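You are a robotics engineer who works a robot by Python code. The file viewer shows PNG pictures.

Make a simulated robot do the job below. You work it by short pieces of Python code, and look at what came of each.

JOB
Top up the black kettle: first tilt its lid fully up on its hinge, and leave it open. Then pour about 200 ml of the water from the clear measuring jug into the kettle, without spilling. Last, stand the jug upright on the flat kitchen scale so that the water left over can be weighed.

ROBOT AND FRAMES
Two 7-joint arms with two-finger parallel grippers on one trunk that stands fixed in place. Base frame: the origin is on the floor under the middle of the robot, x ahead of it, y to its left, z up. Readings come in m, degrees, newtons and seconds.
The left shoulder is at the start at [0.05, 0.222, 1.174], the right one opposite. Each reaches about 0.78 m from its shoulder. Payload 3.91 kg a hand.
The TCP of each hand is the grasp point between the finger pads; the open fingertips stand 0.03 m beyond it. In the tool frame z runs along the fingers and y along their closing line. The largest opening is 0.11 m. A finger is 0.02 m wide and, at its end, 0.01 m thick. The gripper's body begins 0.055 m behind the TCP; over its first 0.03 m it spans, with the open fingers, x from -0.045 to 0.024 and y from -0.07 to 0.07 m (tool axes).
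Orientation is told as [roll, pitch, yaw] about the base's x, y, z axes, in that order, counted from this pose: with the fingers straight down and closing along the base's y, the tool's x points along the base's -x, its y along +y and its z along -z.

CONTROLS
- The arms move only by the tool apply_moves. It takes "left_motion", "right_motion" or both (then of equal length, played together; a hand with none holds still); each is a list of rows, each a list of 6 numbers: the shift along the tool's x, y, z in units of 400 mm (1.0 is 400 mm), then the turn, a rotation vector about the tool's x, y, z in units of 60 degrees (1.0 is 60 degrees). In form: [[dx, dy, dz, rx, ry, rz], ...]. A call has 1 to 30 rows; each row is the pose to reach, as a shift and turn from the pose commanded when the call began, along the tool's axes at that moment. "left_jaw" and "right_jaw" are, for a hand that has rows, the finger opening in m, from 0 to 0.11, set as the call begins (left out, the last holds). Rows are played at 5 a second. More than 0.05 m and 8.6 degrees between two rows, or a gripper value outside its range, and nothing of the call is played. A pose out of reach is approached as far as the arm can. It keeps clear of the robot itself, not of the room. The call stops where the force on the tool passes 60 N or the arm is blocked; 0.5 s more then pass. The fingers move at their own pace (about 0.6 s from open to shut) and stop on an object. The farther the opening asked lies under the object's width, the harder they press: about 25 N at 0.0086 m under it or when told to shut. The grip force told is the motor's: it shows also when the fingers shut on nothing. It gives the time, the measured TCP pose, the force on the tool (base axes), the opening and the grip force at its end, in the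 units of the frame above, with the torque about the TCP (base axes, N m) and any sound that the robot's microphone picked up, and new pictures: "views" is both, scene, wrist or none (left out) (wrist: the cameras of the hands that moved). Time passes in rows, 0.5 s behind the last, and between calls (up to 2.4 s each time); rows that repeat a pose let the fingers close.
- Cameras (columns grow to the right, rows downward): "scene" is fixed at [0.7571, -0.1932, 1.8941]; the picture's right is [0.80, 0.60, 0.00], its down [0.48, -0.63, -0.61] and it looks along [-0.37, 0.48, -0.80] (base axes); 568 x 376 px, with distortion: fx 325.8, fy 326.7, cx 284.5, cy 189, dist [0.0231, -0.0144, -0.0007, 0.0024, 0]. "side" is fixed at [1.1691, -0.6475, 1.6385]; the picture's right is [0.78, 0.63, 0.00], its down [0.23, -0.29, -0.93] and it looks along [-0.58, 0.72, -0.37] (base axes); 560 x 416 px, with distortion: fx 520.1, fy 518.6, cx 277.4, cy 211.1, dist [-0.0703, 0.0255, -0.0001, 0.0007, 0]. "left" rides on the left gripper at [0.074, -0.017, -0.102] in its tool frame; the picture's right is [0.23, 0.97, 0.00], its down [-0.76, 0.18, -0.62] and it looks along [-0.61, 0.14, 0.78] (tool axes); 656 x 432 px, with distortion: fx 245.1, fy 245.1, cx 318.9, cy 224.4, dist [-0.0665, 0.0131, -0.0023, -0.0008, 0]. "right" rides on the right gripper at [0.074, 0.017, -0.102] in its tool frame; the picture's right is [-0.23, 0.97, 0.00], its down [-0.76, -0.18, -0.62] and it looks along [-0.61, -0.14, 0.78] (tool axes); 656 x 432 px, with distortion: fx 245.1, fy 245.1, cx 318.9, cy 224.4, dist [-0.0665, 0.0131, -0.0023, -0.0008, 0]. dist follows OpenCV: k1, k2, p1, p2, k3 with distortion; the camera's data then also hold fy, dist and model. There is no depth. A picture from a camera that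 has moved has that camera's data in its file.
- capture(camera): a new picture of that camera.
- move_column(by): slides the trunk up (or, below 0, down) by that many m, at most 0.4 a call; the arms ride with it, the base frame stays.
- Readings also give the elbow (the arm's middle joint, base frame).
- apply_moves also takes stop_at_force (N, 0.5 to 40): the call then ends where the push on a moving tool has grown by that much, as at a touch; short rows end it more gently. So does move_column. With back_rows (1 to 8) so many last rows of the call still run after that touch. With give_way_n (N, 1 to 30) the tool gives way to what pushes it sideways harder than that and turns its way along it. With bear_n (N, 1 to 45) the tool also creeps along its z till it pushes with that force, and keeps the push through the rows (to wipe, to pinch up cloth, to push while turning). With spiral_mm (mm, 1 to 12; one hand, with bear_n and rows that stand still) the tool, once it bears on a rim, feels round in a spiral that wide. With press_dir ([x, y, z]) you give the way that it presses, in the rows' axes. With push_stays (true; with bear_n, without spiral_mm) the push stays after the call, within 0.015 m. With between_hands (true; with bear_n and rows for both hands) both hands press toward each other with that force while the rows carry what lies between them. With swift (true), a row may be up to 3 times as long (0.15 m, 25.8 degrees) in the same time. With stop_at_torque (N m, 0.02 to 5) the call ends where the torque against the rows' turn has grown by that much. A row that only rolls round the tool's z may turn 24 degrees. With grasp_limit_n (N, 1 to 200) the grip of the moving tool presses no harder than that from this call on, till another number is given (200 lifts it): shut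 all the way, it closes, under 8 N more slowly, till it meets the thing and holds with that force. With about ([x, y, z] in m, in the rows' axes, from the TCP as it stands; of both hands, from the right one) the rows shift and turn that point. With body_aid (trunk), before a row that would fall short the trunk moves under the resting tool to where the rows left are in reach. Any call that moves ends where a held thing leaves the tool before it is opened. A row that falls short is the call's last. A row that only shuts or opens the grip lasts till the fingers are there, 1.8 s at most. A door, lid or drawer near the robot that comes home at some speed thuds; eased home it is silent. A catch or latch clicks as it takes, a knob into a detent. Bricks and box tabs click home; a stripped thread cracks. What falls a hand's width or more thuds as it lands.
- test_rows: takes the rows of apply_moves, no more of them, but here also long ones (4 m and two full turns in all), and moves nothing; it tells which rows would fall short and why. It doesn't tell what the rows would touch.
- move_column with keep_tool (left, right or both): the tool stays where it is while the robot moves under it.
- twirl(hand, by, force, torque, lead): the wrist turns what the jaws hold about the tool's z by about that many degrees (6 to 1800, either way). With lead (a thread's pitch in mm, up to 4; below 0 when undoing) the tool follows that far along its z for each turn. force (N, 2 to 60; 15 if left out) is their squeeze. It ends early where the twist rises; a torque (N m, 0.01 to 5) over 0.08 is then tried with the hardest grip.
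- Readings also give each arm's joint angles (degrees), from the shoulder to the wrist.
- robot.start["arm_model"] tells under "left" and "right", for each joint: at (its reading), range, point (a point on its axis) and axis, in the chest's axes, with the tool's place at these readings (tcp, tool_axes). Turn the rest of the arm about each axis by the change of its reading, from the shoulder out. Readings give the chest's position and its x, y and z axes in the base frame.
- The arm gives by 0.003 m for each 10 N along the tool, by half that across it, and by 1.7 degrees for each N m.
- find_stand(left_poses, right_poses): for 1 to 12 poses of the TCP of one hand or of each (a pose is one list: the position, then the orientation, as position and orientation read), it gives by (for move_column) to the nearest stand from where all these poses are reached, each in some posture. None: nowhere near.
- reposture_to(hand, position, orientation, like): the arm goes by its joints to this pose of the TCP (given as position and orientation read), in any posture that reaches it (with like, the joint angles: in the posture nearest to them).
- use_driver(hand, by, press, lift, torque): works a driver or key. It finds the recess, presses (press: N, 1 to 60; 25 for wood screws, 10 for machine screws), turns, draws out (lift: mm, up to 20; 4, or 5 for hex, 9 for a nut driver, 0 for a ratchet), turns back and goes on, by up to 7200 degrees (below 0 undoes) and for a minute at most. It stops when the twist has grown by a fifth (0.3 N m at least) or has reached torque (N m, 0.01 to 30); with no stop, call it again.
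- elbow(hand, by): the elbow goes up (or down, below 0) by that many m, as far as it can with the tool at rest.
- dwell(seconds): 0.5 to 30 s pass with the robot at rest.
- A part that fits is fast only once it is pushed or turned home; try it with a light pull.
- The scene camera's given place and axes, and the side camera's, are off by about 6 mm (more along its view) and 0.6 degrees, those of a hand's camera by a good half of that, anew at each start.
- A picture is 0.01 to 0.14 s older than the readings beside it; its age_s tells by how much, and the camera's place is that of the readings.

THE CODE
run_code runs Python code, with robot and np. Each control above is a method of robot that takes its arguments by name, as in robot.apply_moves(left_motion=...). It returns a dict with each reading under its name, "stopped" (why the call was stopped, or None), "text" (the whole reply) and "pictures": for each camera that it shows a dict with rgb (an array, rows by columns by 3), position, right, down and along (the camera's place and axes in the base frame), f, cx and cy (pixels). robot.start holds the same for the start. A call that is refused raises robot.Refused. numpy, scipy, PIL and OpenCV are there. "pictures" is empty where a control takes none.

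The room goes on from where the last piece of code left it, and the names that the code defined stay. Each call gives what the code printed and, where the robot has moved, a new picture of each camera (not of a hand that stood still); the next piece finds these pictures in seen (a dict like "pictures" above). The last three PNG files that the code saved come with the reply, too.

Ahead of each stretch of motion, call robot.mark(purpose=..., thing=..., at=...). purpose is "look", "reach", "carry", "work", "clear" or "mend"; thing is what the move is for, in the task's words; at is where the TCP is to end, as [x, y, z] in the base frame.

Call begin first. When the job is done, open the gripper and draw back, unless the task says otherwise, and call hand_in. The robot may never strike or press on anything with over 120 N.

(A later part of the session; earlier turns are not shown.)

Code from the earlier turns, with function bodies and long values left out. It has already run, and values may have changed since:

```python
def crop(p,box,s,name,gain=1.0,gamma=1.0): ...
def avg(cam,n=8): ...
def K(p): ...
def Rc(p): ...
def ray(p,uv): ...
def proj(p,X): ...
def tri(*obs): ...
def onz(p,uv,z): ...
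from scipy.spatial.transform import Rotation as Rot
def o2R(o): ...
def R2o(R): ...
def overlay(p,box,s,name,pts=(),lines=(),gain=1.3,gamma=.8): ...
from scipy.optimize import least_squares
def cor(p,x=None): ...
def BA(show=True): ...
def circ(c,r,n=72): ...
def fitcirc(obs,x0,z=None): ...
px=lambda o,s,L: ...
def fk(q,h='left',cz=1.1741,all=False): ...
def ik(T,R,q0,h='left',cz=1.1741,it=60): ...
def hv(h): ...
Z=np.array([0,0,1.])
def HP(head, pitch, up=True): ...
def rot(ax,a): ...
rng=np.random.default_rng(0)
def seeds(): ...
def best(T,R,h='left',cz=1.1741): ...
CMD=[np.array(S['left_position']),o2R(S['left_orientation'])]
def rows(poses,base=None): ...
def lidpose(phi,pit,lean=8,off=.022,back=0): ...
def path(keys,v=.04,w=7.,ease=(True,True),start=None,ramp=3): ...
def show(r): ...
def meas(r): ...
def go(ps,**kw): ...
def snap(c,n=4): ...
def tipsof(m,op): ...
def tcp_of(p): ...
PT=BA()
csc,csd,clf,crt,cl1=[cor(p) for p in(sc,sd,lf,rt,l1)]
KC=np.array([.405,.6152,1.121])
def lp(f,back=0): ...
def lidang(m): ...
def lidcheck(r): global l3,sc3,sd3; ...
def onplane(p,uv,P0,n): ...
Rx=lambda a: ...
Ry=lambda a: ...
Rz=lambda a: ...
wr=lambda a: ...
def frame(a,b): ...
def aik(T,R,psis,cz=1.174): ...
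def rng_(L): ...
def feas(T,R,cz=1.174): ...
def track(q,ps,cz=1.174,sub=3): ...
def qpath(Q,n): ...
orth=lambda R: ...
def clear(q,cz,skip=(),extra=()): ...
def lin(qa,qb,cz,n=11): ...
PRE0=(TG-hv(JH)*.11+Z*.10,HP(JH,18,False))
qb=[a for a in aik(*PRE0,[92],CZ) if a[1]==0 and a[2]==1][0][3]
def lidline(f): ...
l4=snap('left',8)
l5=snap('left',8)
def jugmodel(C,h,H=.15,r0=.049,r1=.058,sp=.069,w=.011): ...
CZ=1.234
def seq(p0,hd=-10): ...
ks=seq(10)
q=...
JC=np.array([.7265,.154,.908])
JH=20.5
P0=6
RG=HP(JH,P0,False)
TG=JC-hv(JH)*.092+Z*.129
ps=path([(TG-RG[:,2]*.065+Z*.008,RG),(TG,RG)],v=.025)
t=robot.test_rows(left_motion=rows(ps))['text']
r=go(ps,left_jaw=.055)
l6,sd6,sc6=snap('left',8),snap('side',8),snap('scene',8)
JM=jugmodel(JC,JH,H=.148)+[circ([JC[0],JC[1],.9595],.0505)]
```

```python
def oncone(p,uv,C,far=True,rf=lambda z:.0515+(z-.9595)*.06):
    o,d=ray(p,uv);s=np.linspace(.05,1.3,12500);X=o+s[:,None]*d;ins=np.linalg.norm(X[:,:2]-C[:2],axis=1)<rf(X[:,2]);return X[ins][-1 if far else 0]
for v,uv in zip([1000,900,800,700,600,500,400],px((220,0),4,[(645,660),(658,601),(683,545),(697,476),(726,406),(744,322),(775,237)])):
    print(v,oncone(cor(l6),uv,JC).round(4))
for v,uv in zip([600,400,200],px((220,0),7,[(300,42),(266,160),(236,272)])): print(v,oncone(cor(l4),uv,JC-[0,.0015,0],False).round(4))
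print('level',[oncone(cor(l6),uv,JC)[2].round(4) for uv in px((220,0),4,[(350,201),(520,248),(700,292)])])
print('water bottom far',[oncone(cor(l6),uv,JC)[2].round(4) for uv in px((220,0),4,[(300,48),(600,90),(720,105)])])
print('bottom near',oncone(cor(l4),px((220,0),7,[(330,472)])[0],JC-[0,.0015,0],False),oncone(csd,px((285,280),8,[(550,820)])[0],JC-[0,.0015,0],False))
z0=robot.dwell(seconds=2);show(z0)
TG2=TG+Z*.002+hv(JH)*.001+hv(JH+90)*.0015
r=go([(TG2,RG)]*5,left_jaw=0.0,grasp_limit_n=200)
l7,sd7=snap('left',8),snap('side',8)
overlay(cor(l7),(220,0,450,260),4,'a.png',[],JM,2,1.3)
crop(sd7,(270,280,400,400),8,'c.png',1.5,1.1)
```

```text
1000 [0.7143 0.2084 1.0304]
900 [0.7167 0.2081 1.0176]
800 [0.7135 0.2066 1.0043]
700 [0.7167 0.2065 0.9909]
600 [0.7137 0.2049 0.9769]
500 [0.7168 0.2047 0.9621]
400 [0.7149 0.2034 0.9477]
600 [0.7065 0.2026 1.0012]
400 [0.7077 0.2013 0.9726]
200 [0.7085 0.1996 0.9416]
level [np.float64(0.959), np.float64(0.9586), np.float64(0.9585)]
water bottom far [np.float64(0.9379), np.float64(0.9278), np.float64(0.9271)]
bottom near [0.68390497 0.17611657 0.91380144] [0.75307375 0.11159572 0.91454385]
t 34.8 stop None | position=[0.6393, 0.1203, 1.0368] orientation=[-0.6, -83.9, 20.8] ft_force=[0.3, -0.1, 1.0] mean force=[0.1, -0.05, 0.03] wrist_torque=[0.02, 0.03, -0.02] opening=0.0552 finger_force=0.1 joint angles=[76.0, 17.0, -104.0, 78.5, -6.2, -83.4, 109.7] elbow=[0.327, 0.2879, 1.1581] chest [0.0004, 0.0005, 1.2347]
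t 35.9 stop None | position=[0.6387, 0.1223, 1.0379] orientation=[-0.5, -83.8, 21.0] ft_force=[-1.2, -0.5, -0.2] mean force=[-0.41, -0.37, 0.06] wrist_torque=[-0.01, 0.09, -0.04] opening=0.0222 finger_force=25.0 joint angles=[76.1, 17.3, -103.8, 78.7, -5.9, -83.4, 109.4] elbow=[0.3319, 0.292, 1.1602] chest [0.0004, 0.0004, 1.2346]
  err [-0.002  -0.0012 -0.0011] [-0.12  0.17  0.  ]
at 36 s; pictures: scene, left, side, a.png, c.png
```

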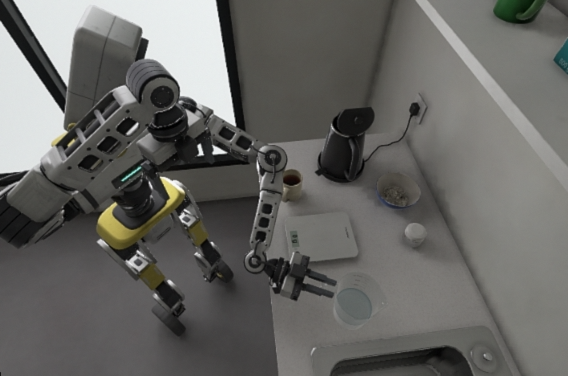

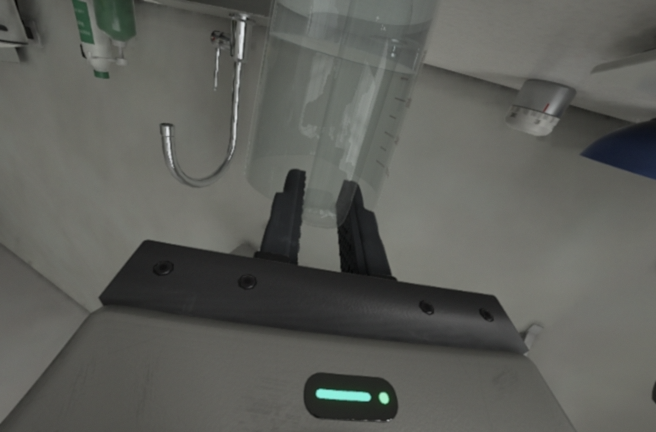

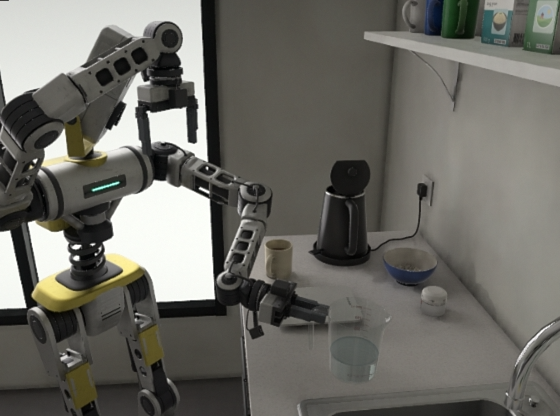

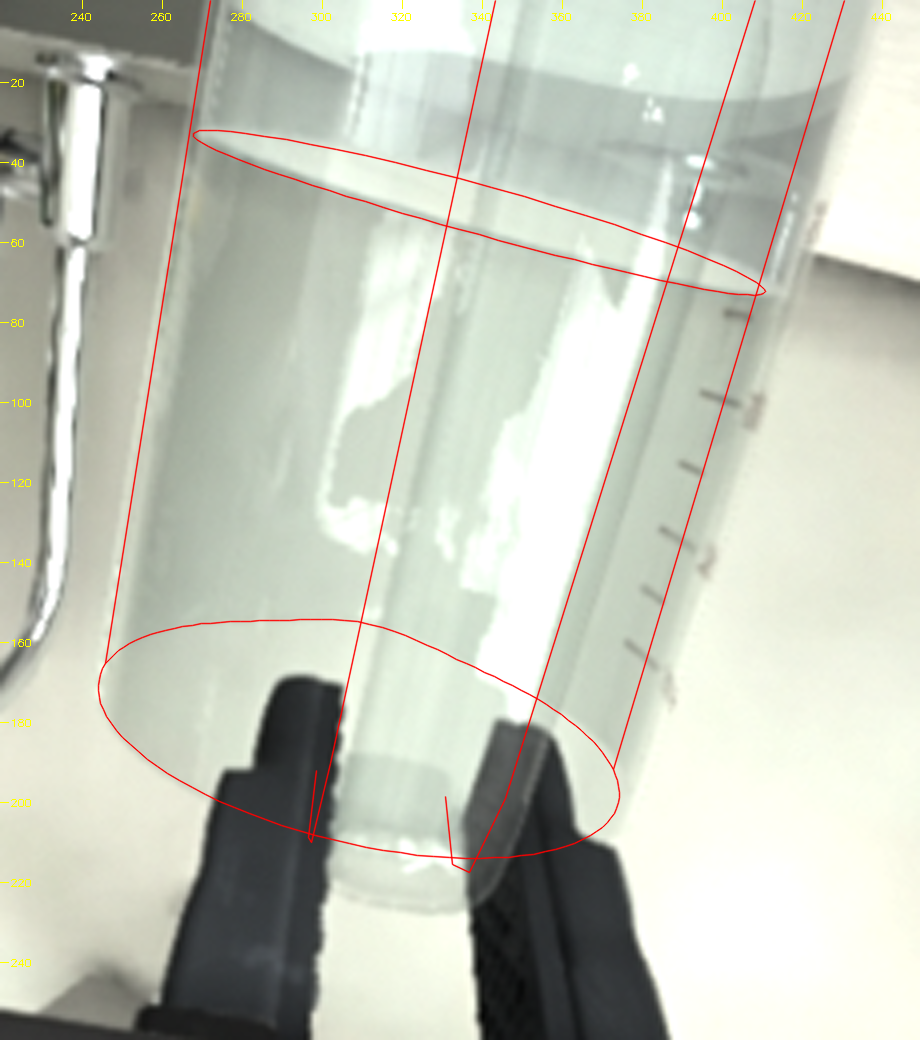

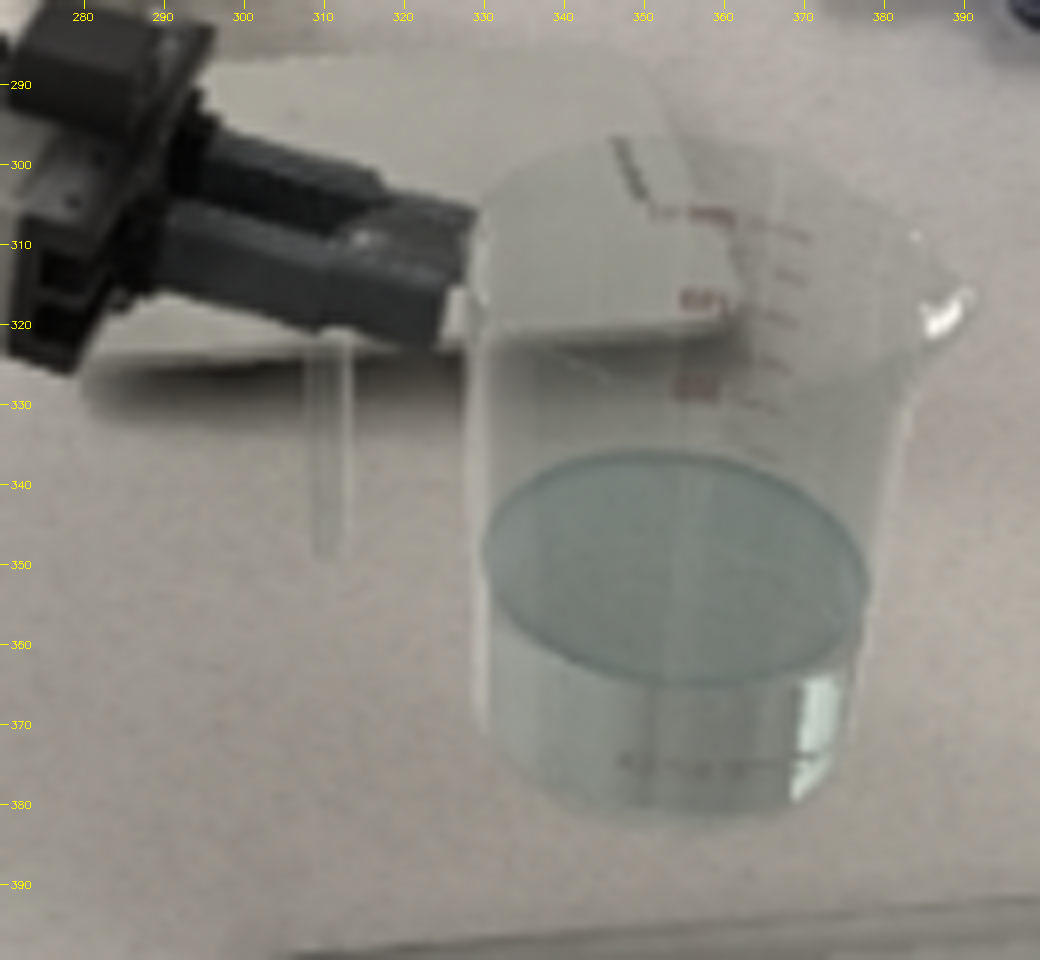

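```python
GRASP=[CMD[0].copy(),CMD[1].copy()];m7=tcp_of(l7)
robot.mark(purpose='carry',thing='measuring jug',at=[.25,.64,1.27])
r=go(path([(TG2+Z*.07+[-.005,.01,0],RG)],v=.018))
w0=robot.dwell(seconds=3);show(w0)
l8,sd8=snap('left',8),snap('side',8)
def carried(L,m0,m1): return [m1[0]+(X-m0[0])@m0[1]@m1[1].T for X in L]
JC=np.array([.727,.155,.911]);JM=jugmodel(JC,JH,H=.145,r0=.0495,r1=.0595,sp=.07)
m8=tcp_of(l8)
overlay(cor(l8),(220,0,450,260),4,'a.png',[],carried(JM,m7,m8),2,1.3)
overlay(cor(sd8),(270,250,410,370),8,'c.png',[],carried(JM,m7,m8),1.5,1.1)
```

```text
t 38.3 stop None | position=[0.6352, 0.1331, 1.1096] orientation=[0.0, -83.8, 20.5] ft_force=[0.0, 0.5, -4.8] wrist_torque=[-0.12, 0.38, 0.0] opening=0.0218 finger_force=25.1 joint angles=[83.1, 22.3, -100.2, 87.9, -0.7, -86.1, 102.6] elbow=[0.3304, 0.3156, 1.1965] chest [0.0004, 0.0002, 1.2335]
  err [-0.0005 -0.0004  0.0006] [-0.07  0.19  0.  ]
t 41.3 stop None | position=[0.6352, 0.133, 1.1095] orientation=[0.0, -83.9, 20.4] ft_force=[0.1, 0.2, -5.0] mean force=[-0.06, 0.01, -4.98] wrist_torque=[-0.13, 0.28, 0.0] opening=0.0218 finger_force=24.8 joint angles=[83.1, 22.3, -100.2, 87.9, -0.7, -86.1, 102.7] elbow=[0.3304, 0.3156, 1.1965] chest [0.0004, 0.0002, 1.2335]
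at 41 s; pictures: scene, left, side, a.png, c.png
```

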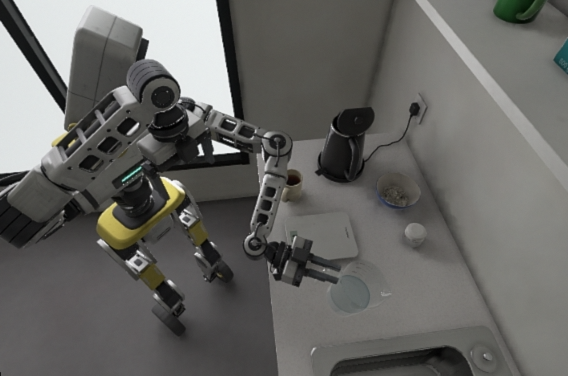

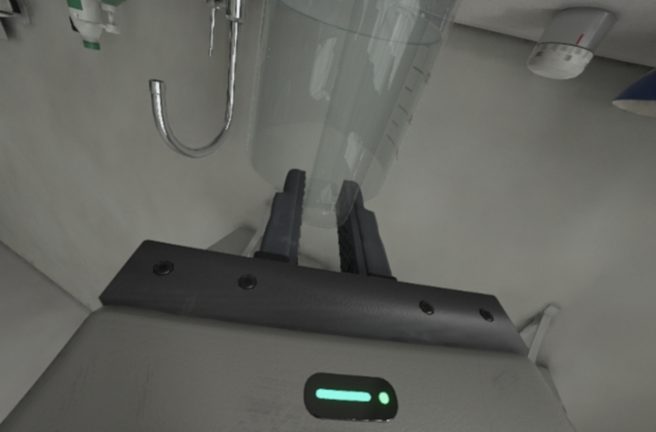

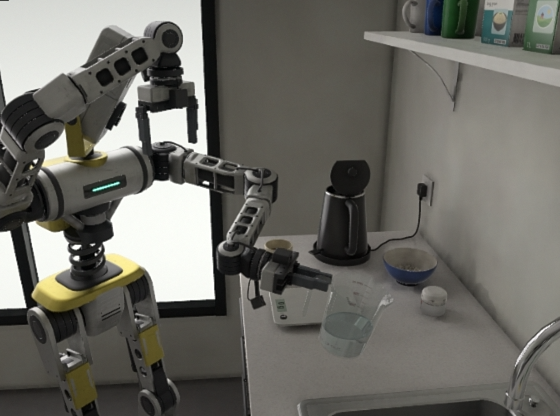

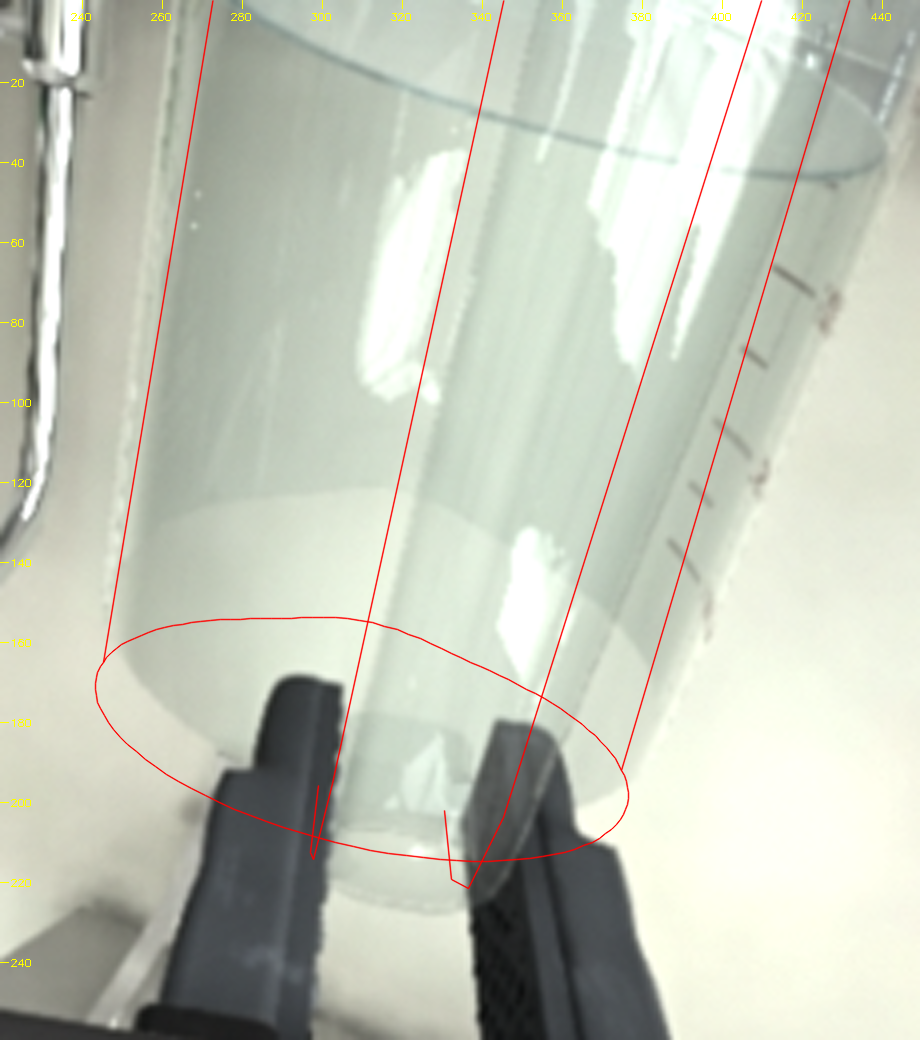

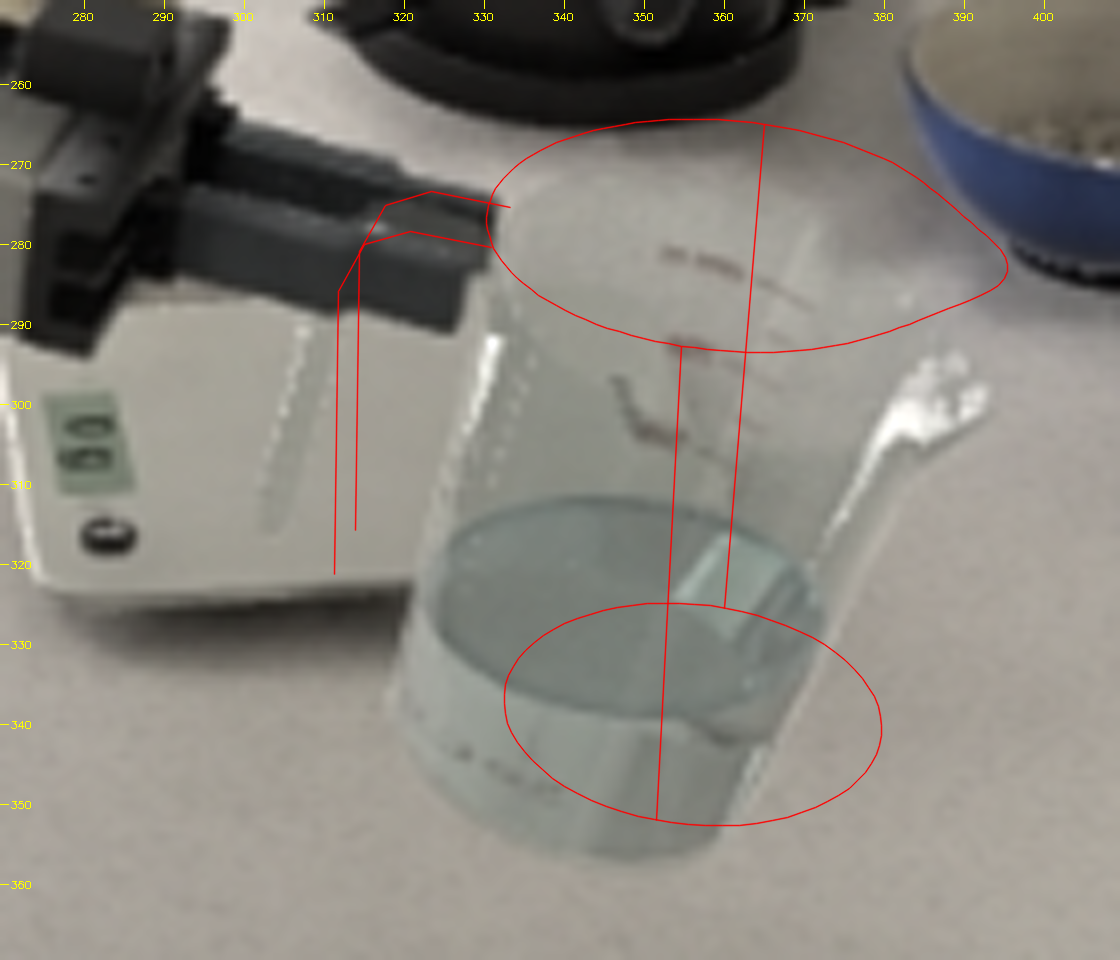

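```python
l9,sd9,sc9=snap('left',4),snap('side',4),snap('scene',4)
# jug frame: origin at the middle of its bottom, x to the spout
RJ0=Rz(np.radians(JH))
rin=lambda z:.0478+z*.07
def mk(p,uvs,C): return np.array([RJ0.T@(oncone(cor(p),uv,C,True,lambda z:rin(z-.911)+.002)-C) for uv in uvs])
MK=mk(l7,px((220,0),4,[(641,654),(653,595),(677,538),(691,468),(720,398),(737,313)]),JC);print(MK.round(4))
def rimj(n=361,H=.145,r1=.0595,sp=.07):
    a=np.linspace(-np.pi,np.pi,n);rr=r1+(sp-r1)*np.exp(-(a/.33)**2);return np.c_[rr*np.cos(a),rr*np.sin(a),H+0*a]
JT0=(m7[1].T@(JC-m7[0]),m7[1].T@RJ0)
def jt(x): 
    D=Rot.from_rotvec(x[:3]).as_matrix();return D@JT0[0]+x[3:],D@JT0[1]
def jw(m,J): return m[0]+m[1]@J[0],m[1]@J[1]
def dcurve(U,uv):
    d=U-uv;i=np.argmin((d**2).sum(1));t=U[min(i+1,len(U)-1)]-U[max(i-1,0)];t=t/np.linalg.norm(t);return d[i,0]*t[1]-d[i,1]*t[0]
def fitjug(p,marks,rimuv,extra=()):
    m=tcp_of(p);c=cor(p)
    def res(x):
        C,R=jw(m,jt(x));r_=[]
        for i,uv in marks.items(): r_+=list(proj(c,C+R@MK[i])[0]-uv)
        U=proj(c,C+rimj()@R.T);r_+=[dcurve(U,uv) for uv in rimuv]
        for cam,X,uv in extra: r_+=list(proj(cor(cam),C+R@X)[0]-uv)
        return np.r_[r_,x[3:]/[.004,.001,.004],x[0]/.02,x[2]/.02]
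    s=least_squares(res,np.zeros(6),x_scale=.01);print('rot',np.degrees(s.x[:3]).round(2),'shift',s.x[3:].round(4),s.fun.round(1));return s.x
def JL(C,R):
    L=jugmodel(np.zeros(3),0,H=.145,r0=.0495,r1=.0595,sp=.07)+[np.array([k-[.003,0,0],k+[.003,0,0]]) for k in MK];return [C+X@R.T for X in L]
x8=fitjug(l8,dict(enumerate(px((220,0),4,[(684,560),(701,494),(733,438),(754,357),(794,280)]))),px((220,0),4,[(230,500),(380,486),(480,530),(600,615),(160,700),(220,752)]))
JT=jt(x8)
overlay(cor(l8),(220,0,450,260),4,'a.png',[],JL(*jw(m8,JT)),2,1.3)
overlay(cor(l9),(220,0,450,260),4,'b.png',[],JL(*jw(tcp_of(l9),JT)),2,1.3)
overlay(cor(sd9),(270,250,410,370),8,'c.png',[],JL(*jw(tcp_of(l9),JT)),1.5,1.1)
```

```text
[[0.0095 0.0574 0.1203]
 [0.0117 0.0561 0.1074]
 [0.0085 0.0557 0.094 ]
 [0.0111 0.0543 0.0803]
 [0.0074 0.0539 0.0662]
 [0.0103 0.0524 0.0512]]
rot [ 0.31 12.56 -0.03] shift [ 0.0012  0.0001 -0.0022] [-0.2  0.2 -0.   0.7 -0.3 -0.1  0.   0.2 -0.1  0.   0.4 -0.6  0.2  1.4  1.  -1.   0.3  0.1 -0.5  0.3 -0. ]
at 41 s; pictures: a.png, b.png, c.png
```

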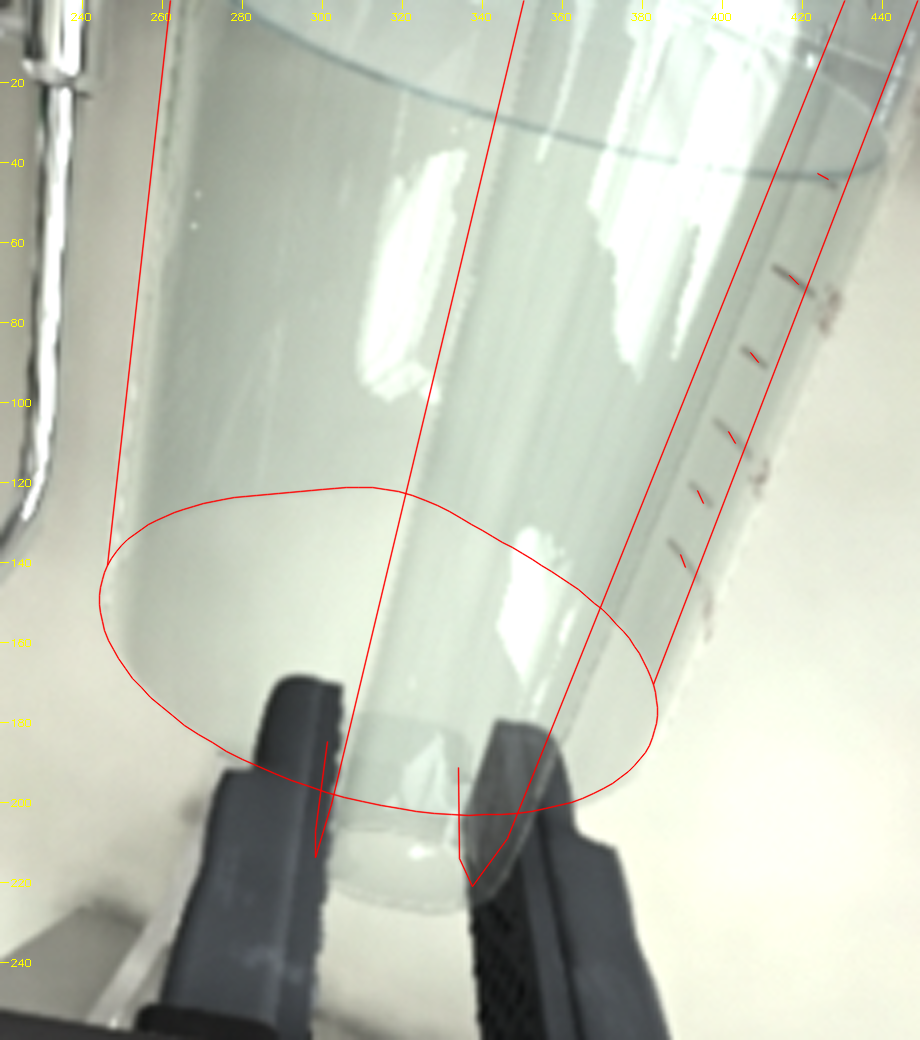

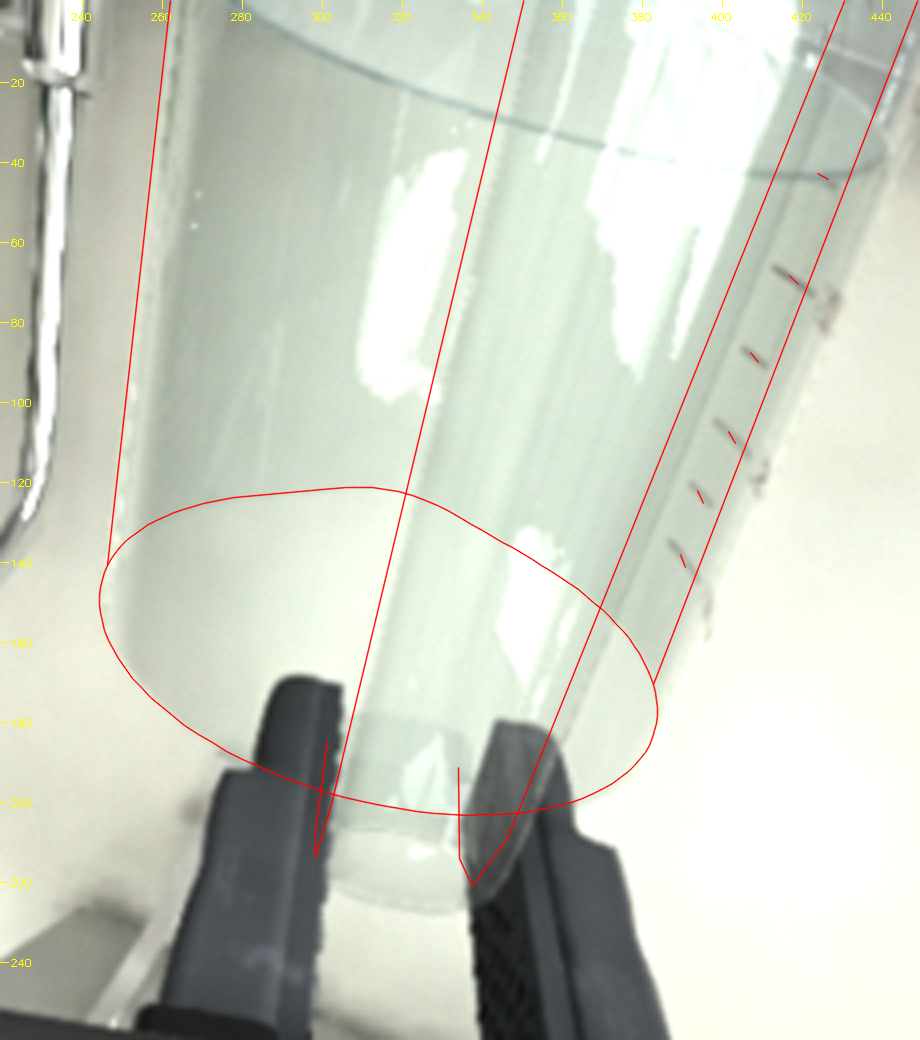

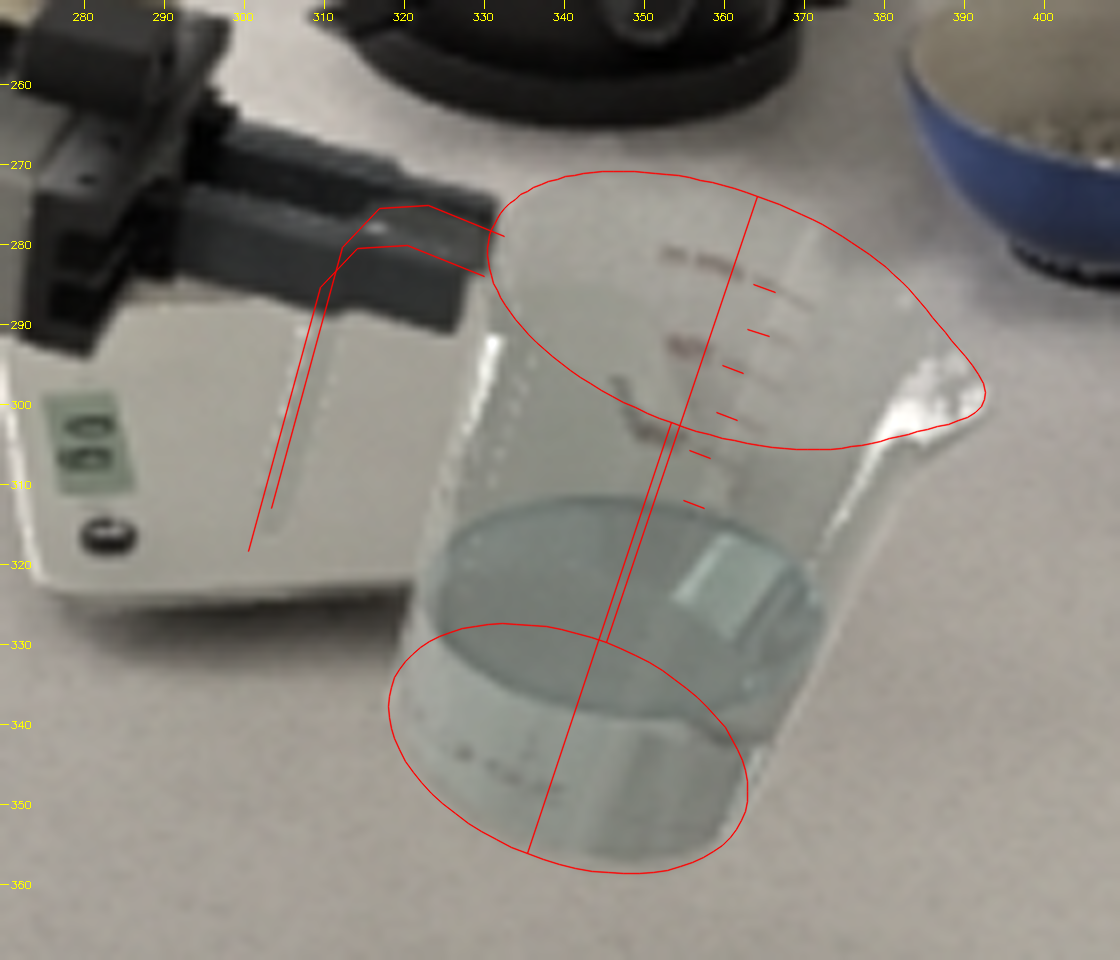

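```python
g=np.mgrid[-.07:.07:.001,-.06:.06:.001,.0035:.145:.001].reshape(3,-1).T+[.0005,.0005,0];g=g+rng.uniform(-.0005,.0005,g.shape)
ga=np.arctan2(g[:,1],g[:,0]);gr=np.hypot(g[:,0],g[:,1])
G=g[gr<rin(g[:,2])+.0105*np.exp(-(ga/.33)**2)*np.clip((g[:,2]-.11)/.035,0,1)**2]
print('vol at marks',[(G[:,2]<z).sum()//1000 for z in list(MK[:,2])+[.0477]])
LIP=np.array([.069,0,.145])
def kept(th,lip=LIP,h=0):
    n=np.array([-np.sin(np.radians(th)),0,np.cos(np.radians(th))]);return ((G-lip)@n<h).sum()/1000
for th in range(52,80,2): print(th,round(kept(th)),round(kept(th,h=.002)),round(kept(th,np.array([.058,0,.145]))))
def jat(L,h,th,pt=None):
    pt=LIP if pt is None else pt
    Rj=Rz(np.radians(h))@Ry(np.radians(th));C=np.array(L)-Rj@pt;R=Rj@JT[1].T;return (C-R@JT[0],orth(R))
a_=np.linspace(-np.pi,np.pi,36,endpoint=False)
JS=np.concatenate([np.c_[(rin(z)+.002)*np.cos(a_),(rin(z)+.002)*np.sin(a_),z+0*a_] for z in np.linspace(0,.145,25)]+[rimj(73),np.array([[-.097,0,z] for z in np.linspace(.03,.13,8)])])
from scipy.spatial import cKDTree
Ld=lidline(84);Lc=Ld.mean(0)
TR={'lid':cKDTree(np.concatenate([Lc+(Ld-Lc)*s+hv(135)*t for s in np.linspace(0,1,8) for t in(0,.008)]+[circ(Lc+hv(-45)*.012+Z*.02,.013)])),
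'kettle':cKDTree(np.concatenate([circ([.405,.615,z],.0595+(1.121-z)*.09) for z in np.linspace(.92,1.121,30)]+[np.array([KC+hv(135)*s for s in(.06,.07,.085)]),np.array([KC+hv(-45)*s-Z*.01 for s in(.07,.09,.11,.125)])])),
'mug':cKDTree(np.concatenate([circ([.336,.385,z],.04) for z in(.95,1.006)]+[circ([.375,.345,.99],.015)])),'bowl':cKDTree(circ([.646,.587,.977],.076))}
def jclear(p):
    C,R=jw(p,JT);X=C+JS@R.T;return {k:round(float(t.query(X)[0].min()),3) for k,t in TR.items()},X[:,2].min().round(3)
HD=-12
def pourp(th):
    return jat(KC-hv(HD)*np.interp(th,[40,50,56,75],[.045,.024,.018,.018])+hv(HD+90)*.003+Z*np.interp(th,[40,50,56,70],[.075,.047,.036,.024]),HD,th)
KS=[jat([.68,.32,1.16],0,18),jat([.47,.43,1.17],-15,22),jat([.35,.52,1.185],-15,28),jat([.335,.60,1.2],-13,35),pourp(44),pourp(50)]
ps=path(KS,v=.028,w=4);q=np.array(w0['left_joint angles']);o=track(q,ps,CZ)
for p,a in zip(ps,o): print(p[0].round(3),a[0].round(),round(a[1],3),clear(a[0],CZ,skip=('jug','jugh')),jclear(p))
for th in(56,62,70,76):print(th,jclear(pourp(th)))
print(len(ps),robot.test_rows(left_motion=rows(ps[1::2]+[pourp(t) for t in(50,60,75)]))['text'])
```

```text
vol at marks [np.int64(1003), np.int64(877), np.int64(750), np.int64(625), np.int64(501), np.int64(373), np.int64(345)]
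52 447 475 572
54 398 426 527
56 351 378 480
58 306 331 434
60 262 287 389
62 222 245 345
64 184 205 303
66 149 169 263
68 117 135 225
70 88 104 190
72 63 76 156
74 41 52 125
76 23 32 96
78 9 15 69
[0.634 0.139 1.112] [  84.   24. -100.   90.   -1.  -86.  102.] 0.0 (0.116, 'scale') ({'lid': 0.41, 'kettle': 0.363, 'mug': 0.303, 'bowl': 0.301}, np.float64(0.956))
[0.629 0.151 1.119] [  84.   27. -100.   93.   -0.  -85.  102.] 0.0 (0.115, 'scale') ({'lid': 0.399, 'kettle': 0.353, 'mug': 0.293, 'bowl': 0.292}, np.float64(0.961))
[0.622 0.168 1.128] [  86.   32. -100.   98.    0.  -83.  101.] 0.0 (0.116, 'scale') ({'lid': 0.382, 'kettle': 0.338, 'mug': 0.276, 'bowl': 0.277}, np.float64(0.97))
[0.612 0.19  1.14 ] [  88.   38. -100.  103.    1.  -79.   99.] 0.0 (0.107, 'lid') ({'lid': 0.36, 'kettle': 0.316, 'mug': 0.255, 'bowl': 0.258}, np.float64(0.981))
[0.6   0.212 1.152] [  89.   45. -100.  109.    2.  -76.   98.] 0.0 (0.101, 'lid') ({'lid': 0.337, 'kettle': 0.294, 'mug': 0.234, 'bowl': 0.239}, np.float64(0.991))
[0.587 0.234 1.163] [  91.   51. -100.  113.    4.  -71.   96.] 0.0 (0.105, 'lid') ({'lid': 0.314, 'kettle': 0.271, 'mug': 0.215, 'bowl': 0.221}, np.float64(1.001))
[0.574 0.256 1.172] [  93.   58. -100.  117.    5.  -66.   93.] 0.0 (0.117, 'lid') ({'lid': 0.291, 'kettle': 0.248, 'mug': 0.196, 'bowl': 0.205}, np.float64(1.01))
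[0.559 0.278 1.181] [  95.   65. -100.  121.    8.  -60.   90.] 0.0 (0.132, 'kettle') ({'lid': 0.268, 'kettle': 0.224, 'mug': 0.179, 'bowl': 0.189}, np.float64(1.018))
[0.543 0.299 1.188] [  97.   72. -100.  123.   11.  -54.   87.] 0.0 (0.127, 'mugh') ({'lid': 0.244, 'kettle': 0.2, 'mug': 0.164, 'bowl': 0.176}, np.float64(1.024))
[0.525 0.319 1.194] [  99.   79. -100.  125.   15.  -47.   82.] 0.0 (0.106, 'lid') ({'lid': 0.22, 'kettle': 0.176, 'mug': 0.151, 'bowl': 0.165}, np.float64(1.028))
[0.506 0.339 1.197] [ 100.   86. -100.  127.   19.  -41.   76.] 0.0 (0.084, 'lid') ({'lid': 0.195, 'kettle': 0.151, 'mug': 0.135, 'bowl': 0.156}, np.float64(1.031))
[0.486 0.357 1.2  ] [101.  93. -99. 129.  25. -36.  68.] 0.0 (0.067, 'lid') ({'lid': 0.171, 'kettle': 0.129, 'mug': 0.119, 'bowl': 0.15}, np.float64(1.033))
[0.464 0.374 1.202] [101.  99. -97. 130.  34. -31.  58.] 0.0 (0.054, 'lid') ({'lid': 0.148, 'kettle': 0.108, 'mug': 0.103, 'bowl': 0.149}, np.float64(1.034))
[0.442 0.39  1.204] [ 98. 106. -93. 131.  46. -26.  47.] 0.0 (0.047, 'lid') ({'lid': 0.127, 'kettle': 0.091, 'mug': 0.086, 'bowl': 0.151}, np.float64(1.035))
[0.419 0.405 1.206] [ 92. 112. -88. 131.  61. -21.  32.] 0.0 (0.046, 'lid') ({'lid': 0.106, 'kettle': 0.078, 'mug': 0.073, 'bowl': 0.156}, np.float64(1.036))
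[0.396 0.42  1.207] [ 83. 118. -81. 130.  83. -15.  11.] 0.0 (0.049, 'lid') ({'lid': 0.084, 'kettle': 0.069, 'mug': 0.064, 'bowl': 0.164}, np.float64(1.037))
[0.373 0.436 1.209] [ 89. 123. -84. 129. 109. -19. -16.] 0.0 (0.048, 'lid') ({'lid': 0.063, 'kettle': 0.066, 'mug': 0.055, 'bowl': 0.175}, np.float64(1.038))
[0.35  0.451 1.211] [ 98. 127. -88. 127. 119. -28. -28.] 0.0 (0.046, 'lid') ({'lid': 0.045, 'kettle': 0.06, 'mug': 0.048, 'bowl': 0.187}, np.float64(1.04))
[0.327 0.467 1.214] [103. 131. -88. 124. 125. -36. -36.] 0.0 (0.049, 'lid') ({'lid': 0.029, 'kettle': 0.049, 'mug': 0.044, 'bowl': 0.202}, np.float64(1.042))
[0.305 0.482 1.218] [105. 134. -87. 122. 128. -43. -40.] 0.0 (0.058, 'lid') ({'lid': 0.016, 'kettle': 0.041, 'mug': 0.045, 'bowl': 0.218}, np.float64(1.044))
[0.281 0.496 1.222] [106. 137. -84. 120. 131. -49. -42.] 0.0 (0.073, 'lid') ({'lid': 0.012, 'kettle': 0.038, 'mug': 0.051, 'bowl': 0.237}, np.float64(1.047))
[0.258 0.51  1.226] [106. 139. -82. 117. 133. -55. -44.] 0.0 (0.091, 'lid') ({'lid': 0.018, 'kettle': 0.039, 'mug': 0.064, 'bowl': 0.258}, np.float64(1.05))
[0.235 0.524 1.232] [106. 140. -79. 114. 134. -61. -46.] 0.0 (0.109, 'kettle') ({'lid': 0.031, 'kettle': 0.045, 'mug': 0.085, 'bowl': 0.278}, np.float64(1.055))
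[0.216 0.543 1.239] [105. 140. -76. 109. 136. -66. -48.] 0.0 (0.122, 'kettle') ({'lid': 0.044, 'kettle': 0.051, 'mug': 0.112, 'bowl': 0.296}, np.float64(1.061))
[0.206 0.566 1.249] [103. 138. -73. 102. 136. -71. -49.] 0.0 (0.132, 'kettle') ({'lid': 0.049, 'kettle': 0.052, 'mug': 0.141, 'bowl': 0.307}, np.float64(1.068))
[0.203 0.591 1.26 ] [100. 134. -70.  95. 136. -75. -49.] 0.0 (0.142, 'kettle') ({'lid': 0.057, 'kettle': 0.054, 'mug': 0.17, 'bowl': 0.313}, np.float64(1.077))
[0.2   0.616 1.272] [ 97. 130. -66.  88. 135. -79. -50.] 0.0 (0.154, 'kettle') ({'lid': 0.072, 'kettle': 0.06, 'mug': 0.199, 'bowl': 0.319}, np.float64(1.087))
[0.202 0.637 1.28 ] [ 92. 127. -62.  81. 133. -83. -50.] 0.0 (0.161, 'kettle') ({'lid': 0.087, 'kettle': 0.065, 'mug': 0.223, 'bowl': 0.322}, np.float64(1.093))
[0.224 0.648 1.283] [ 87. 122. -58.  76. 130. -84. -49.] 0.0 (0.145, 'lid') ({'lid': 0.083, 'kettle': 0.054, 'mug': 0.23, 'bowl': 0.307}, np.float64(1.094))
[0.248 0.653 1.284] [ 82. 117. -54.  74. 126. -84. -47.] 0.0 (0.123, 'lid') ({'lid': 0.073, 'kettle': 0.041, 'mug': 0.231, 'bowl': 0.289}, np.float64(1.094))
[0.26  0.652 1.283] [ 79. 115. -51.  73. 124. -85. -45.] 0.0 (0.112, 'lid') ({'lid': 0.068, 'kettle': 0.034, 'mug': 0.229, 'bowl': 0.279}, np.float64(1.092))
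[0.267 0.65  1.281] [ 77. 114. -49.  73. 122. -86. -44.] 0.0 (0.104, 'lid') ({'lid': 0.065, 'kettle': 0.029, 'mug': 0.227, 'bowl': 0.272}, np.float64(1.091))
[0.271 0.648 1.28 ] [ 76. 113. -48.  73. 121. -86. -43.] 0.0 (0.1, 'lid') ({'lid': 0.063, 'kettle': 0.026, 'mug': 0.225, 'bowl': 0.269}, np.float64(1.09))
56 ({'lid': 0.056, 'kettle': 0.02, 'mug': 0.223, 'bowl': 0.257}, np.float64(1.092))
62 ({'lid': 0.054, 'kettle': 0.02, 'mug': 0.225, 'bowl': 0.253}, np.float64(1.101))
70 ({'lid': 0.05, 'kettle': 0.021, 'mug': 0.226, 'bowl': 0.249}, np.float64(1.113))
76 ({'lid': 0.045, 'kettle': 0.026, 'mug': 0.229, 'bowl': 0.249}, np.float64(1.129))
33 every row is in reach
at 41 s; pictures: scene, side
```

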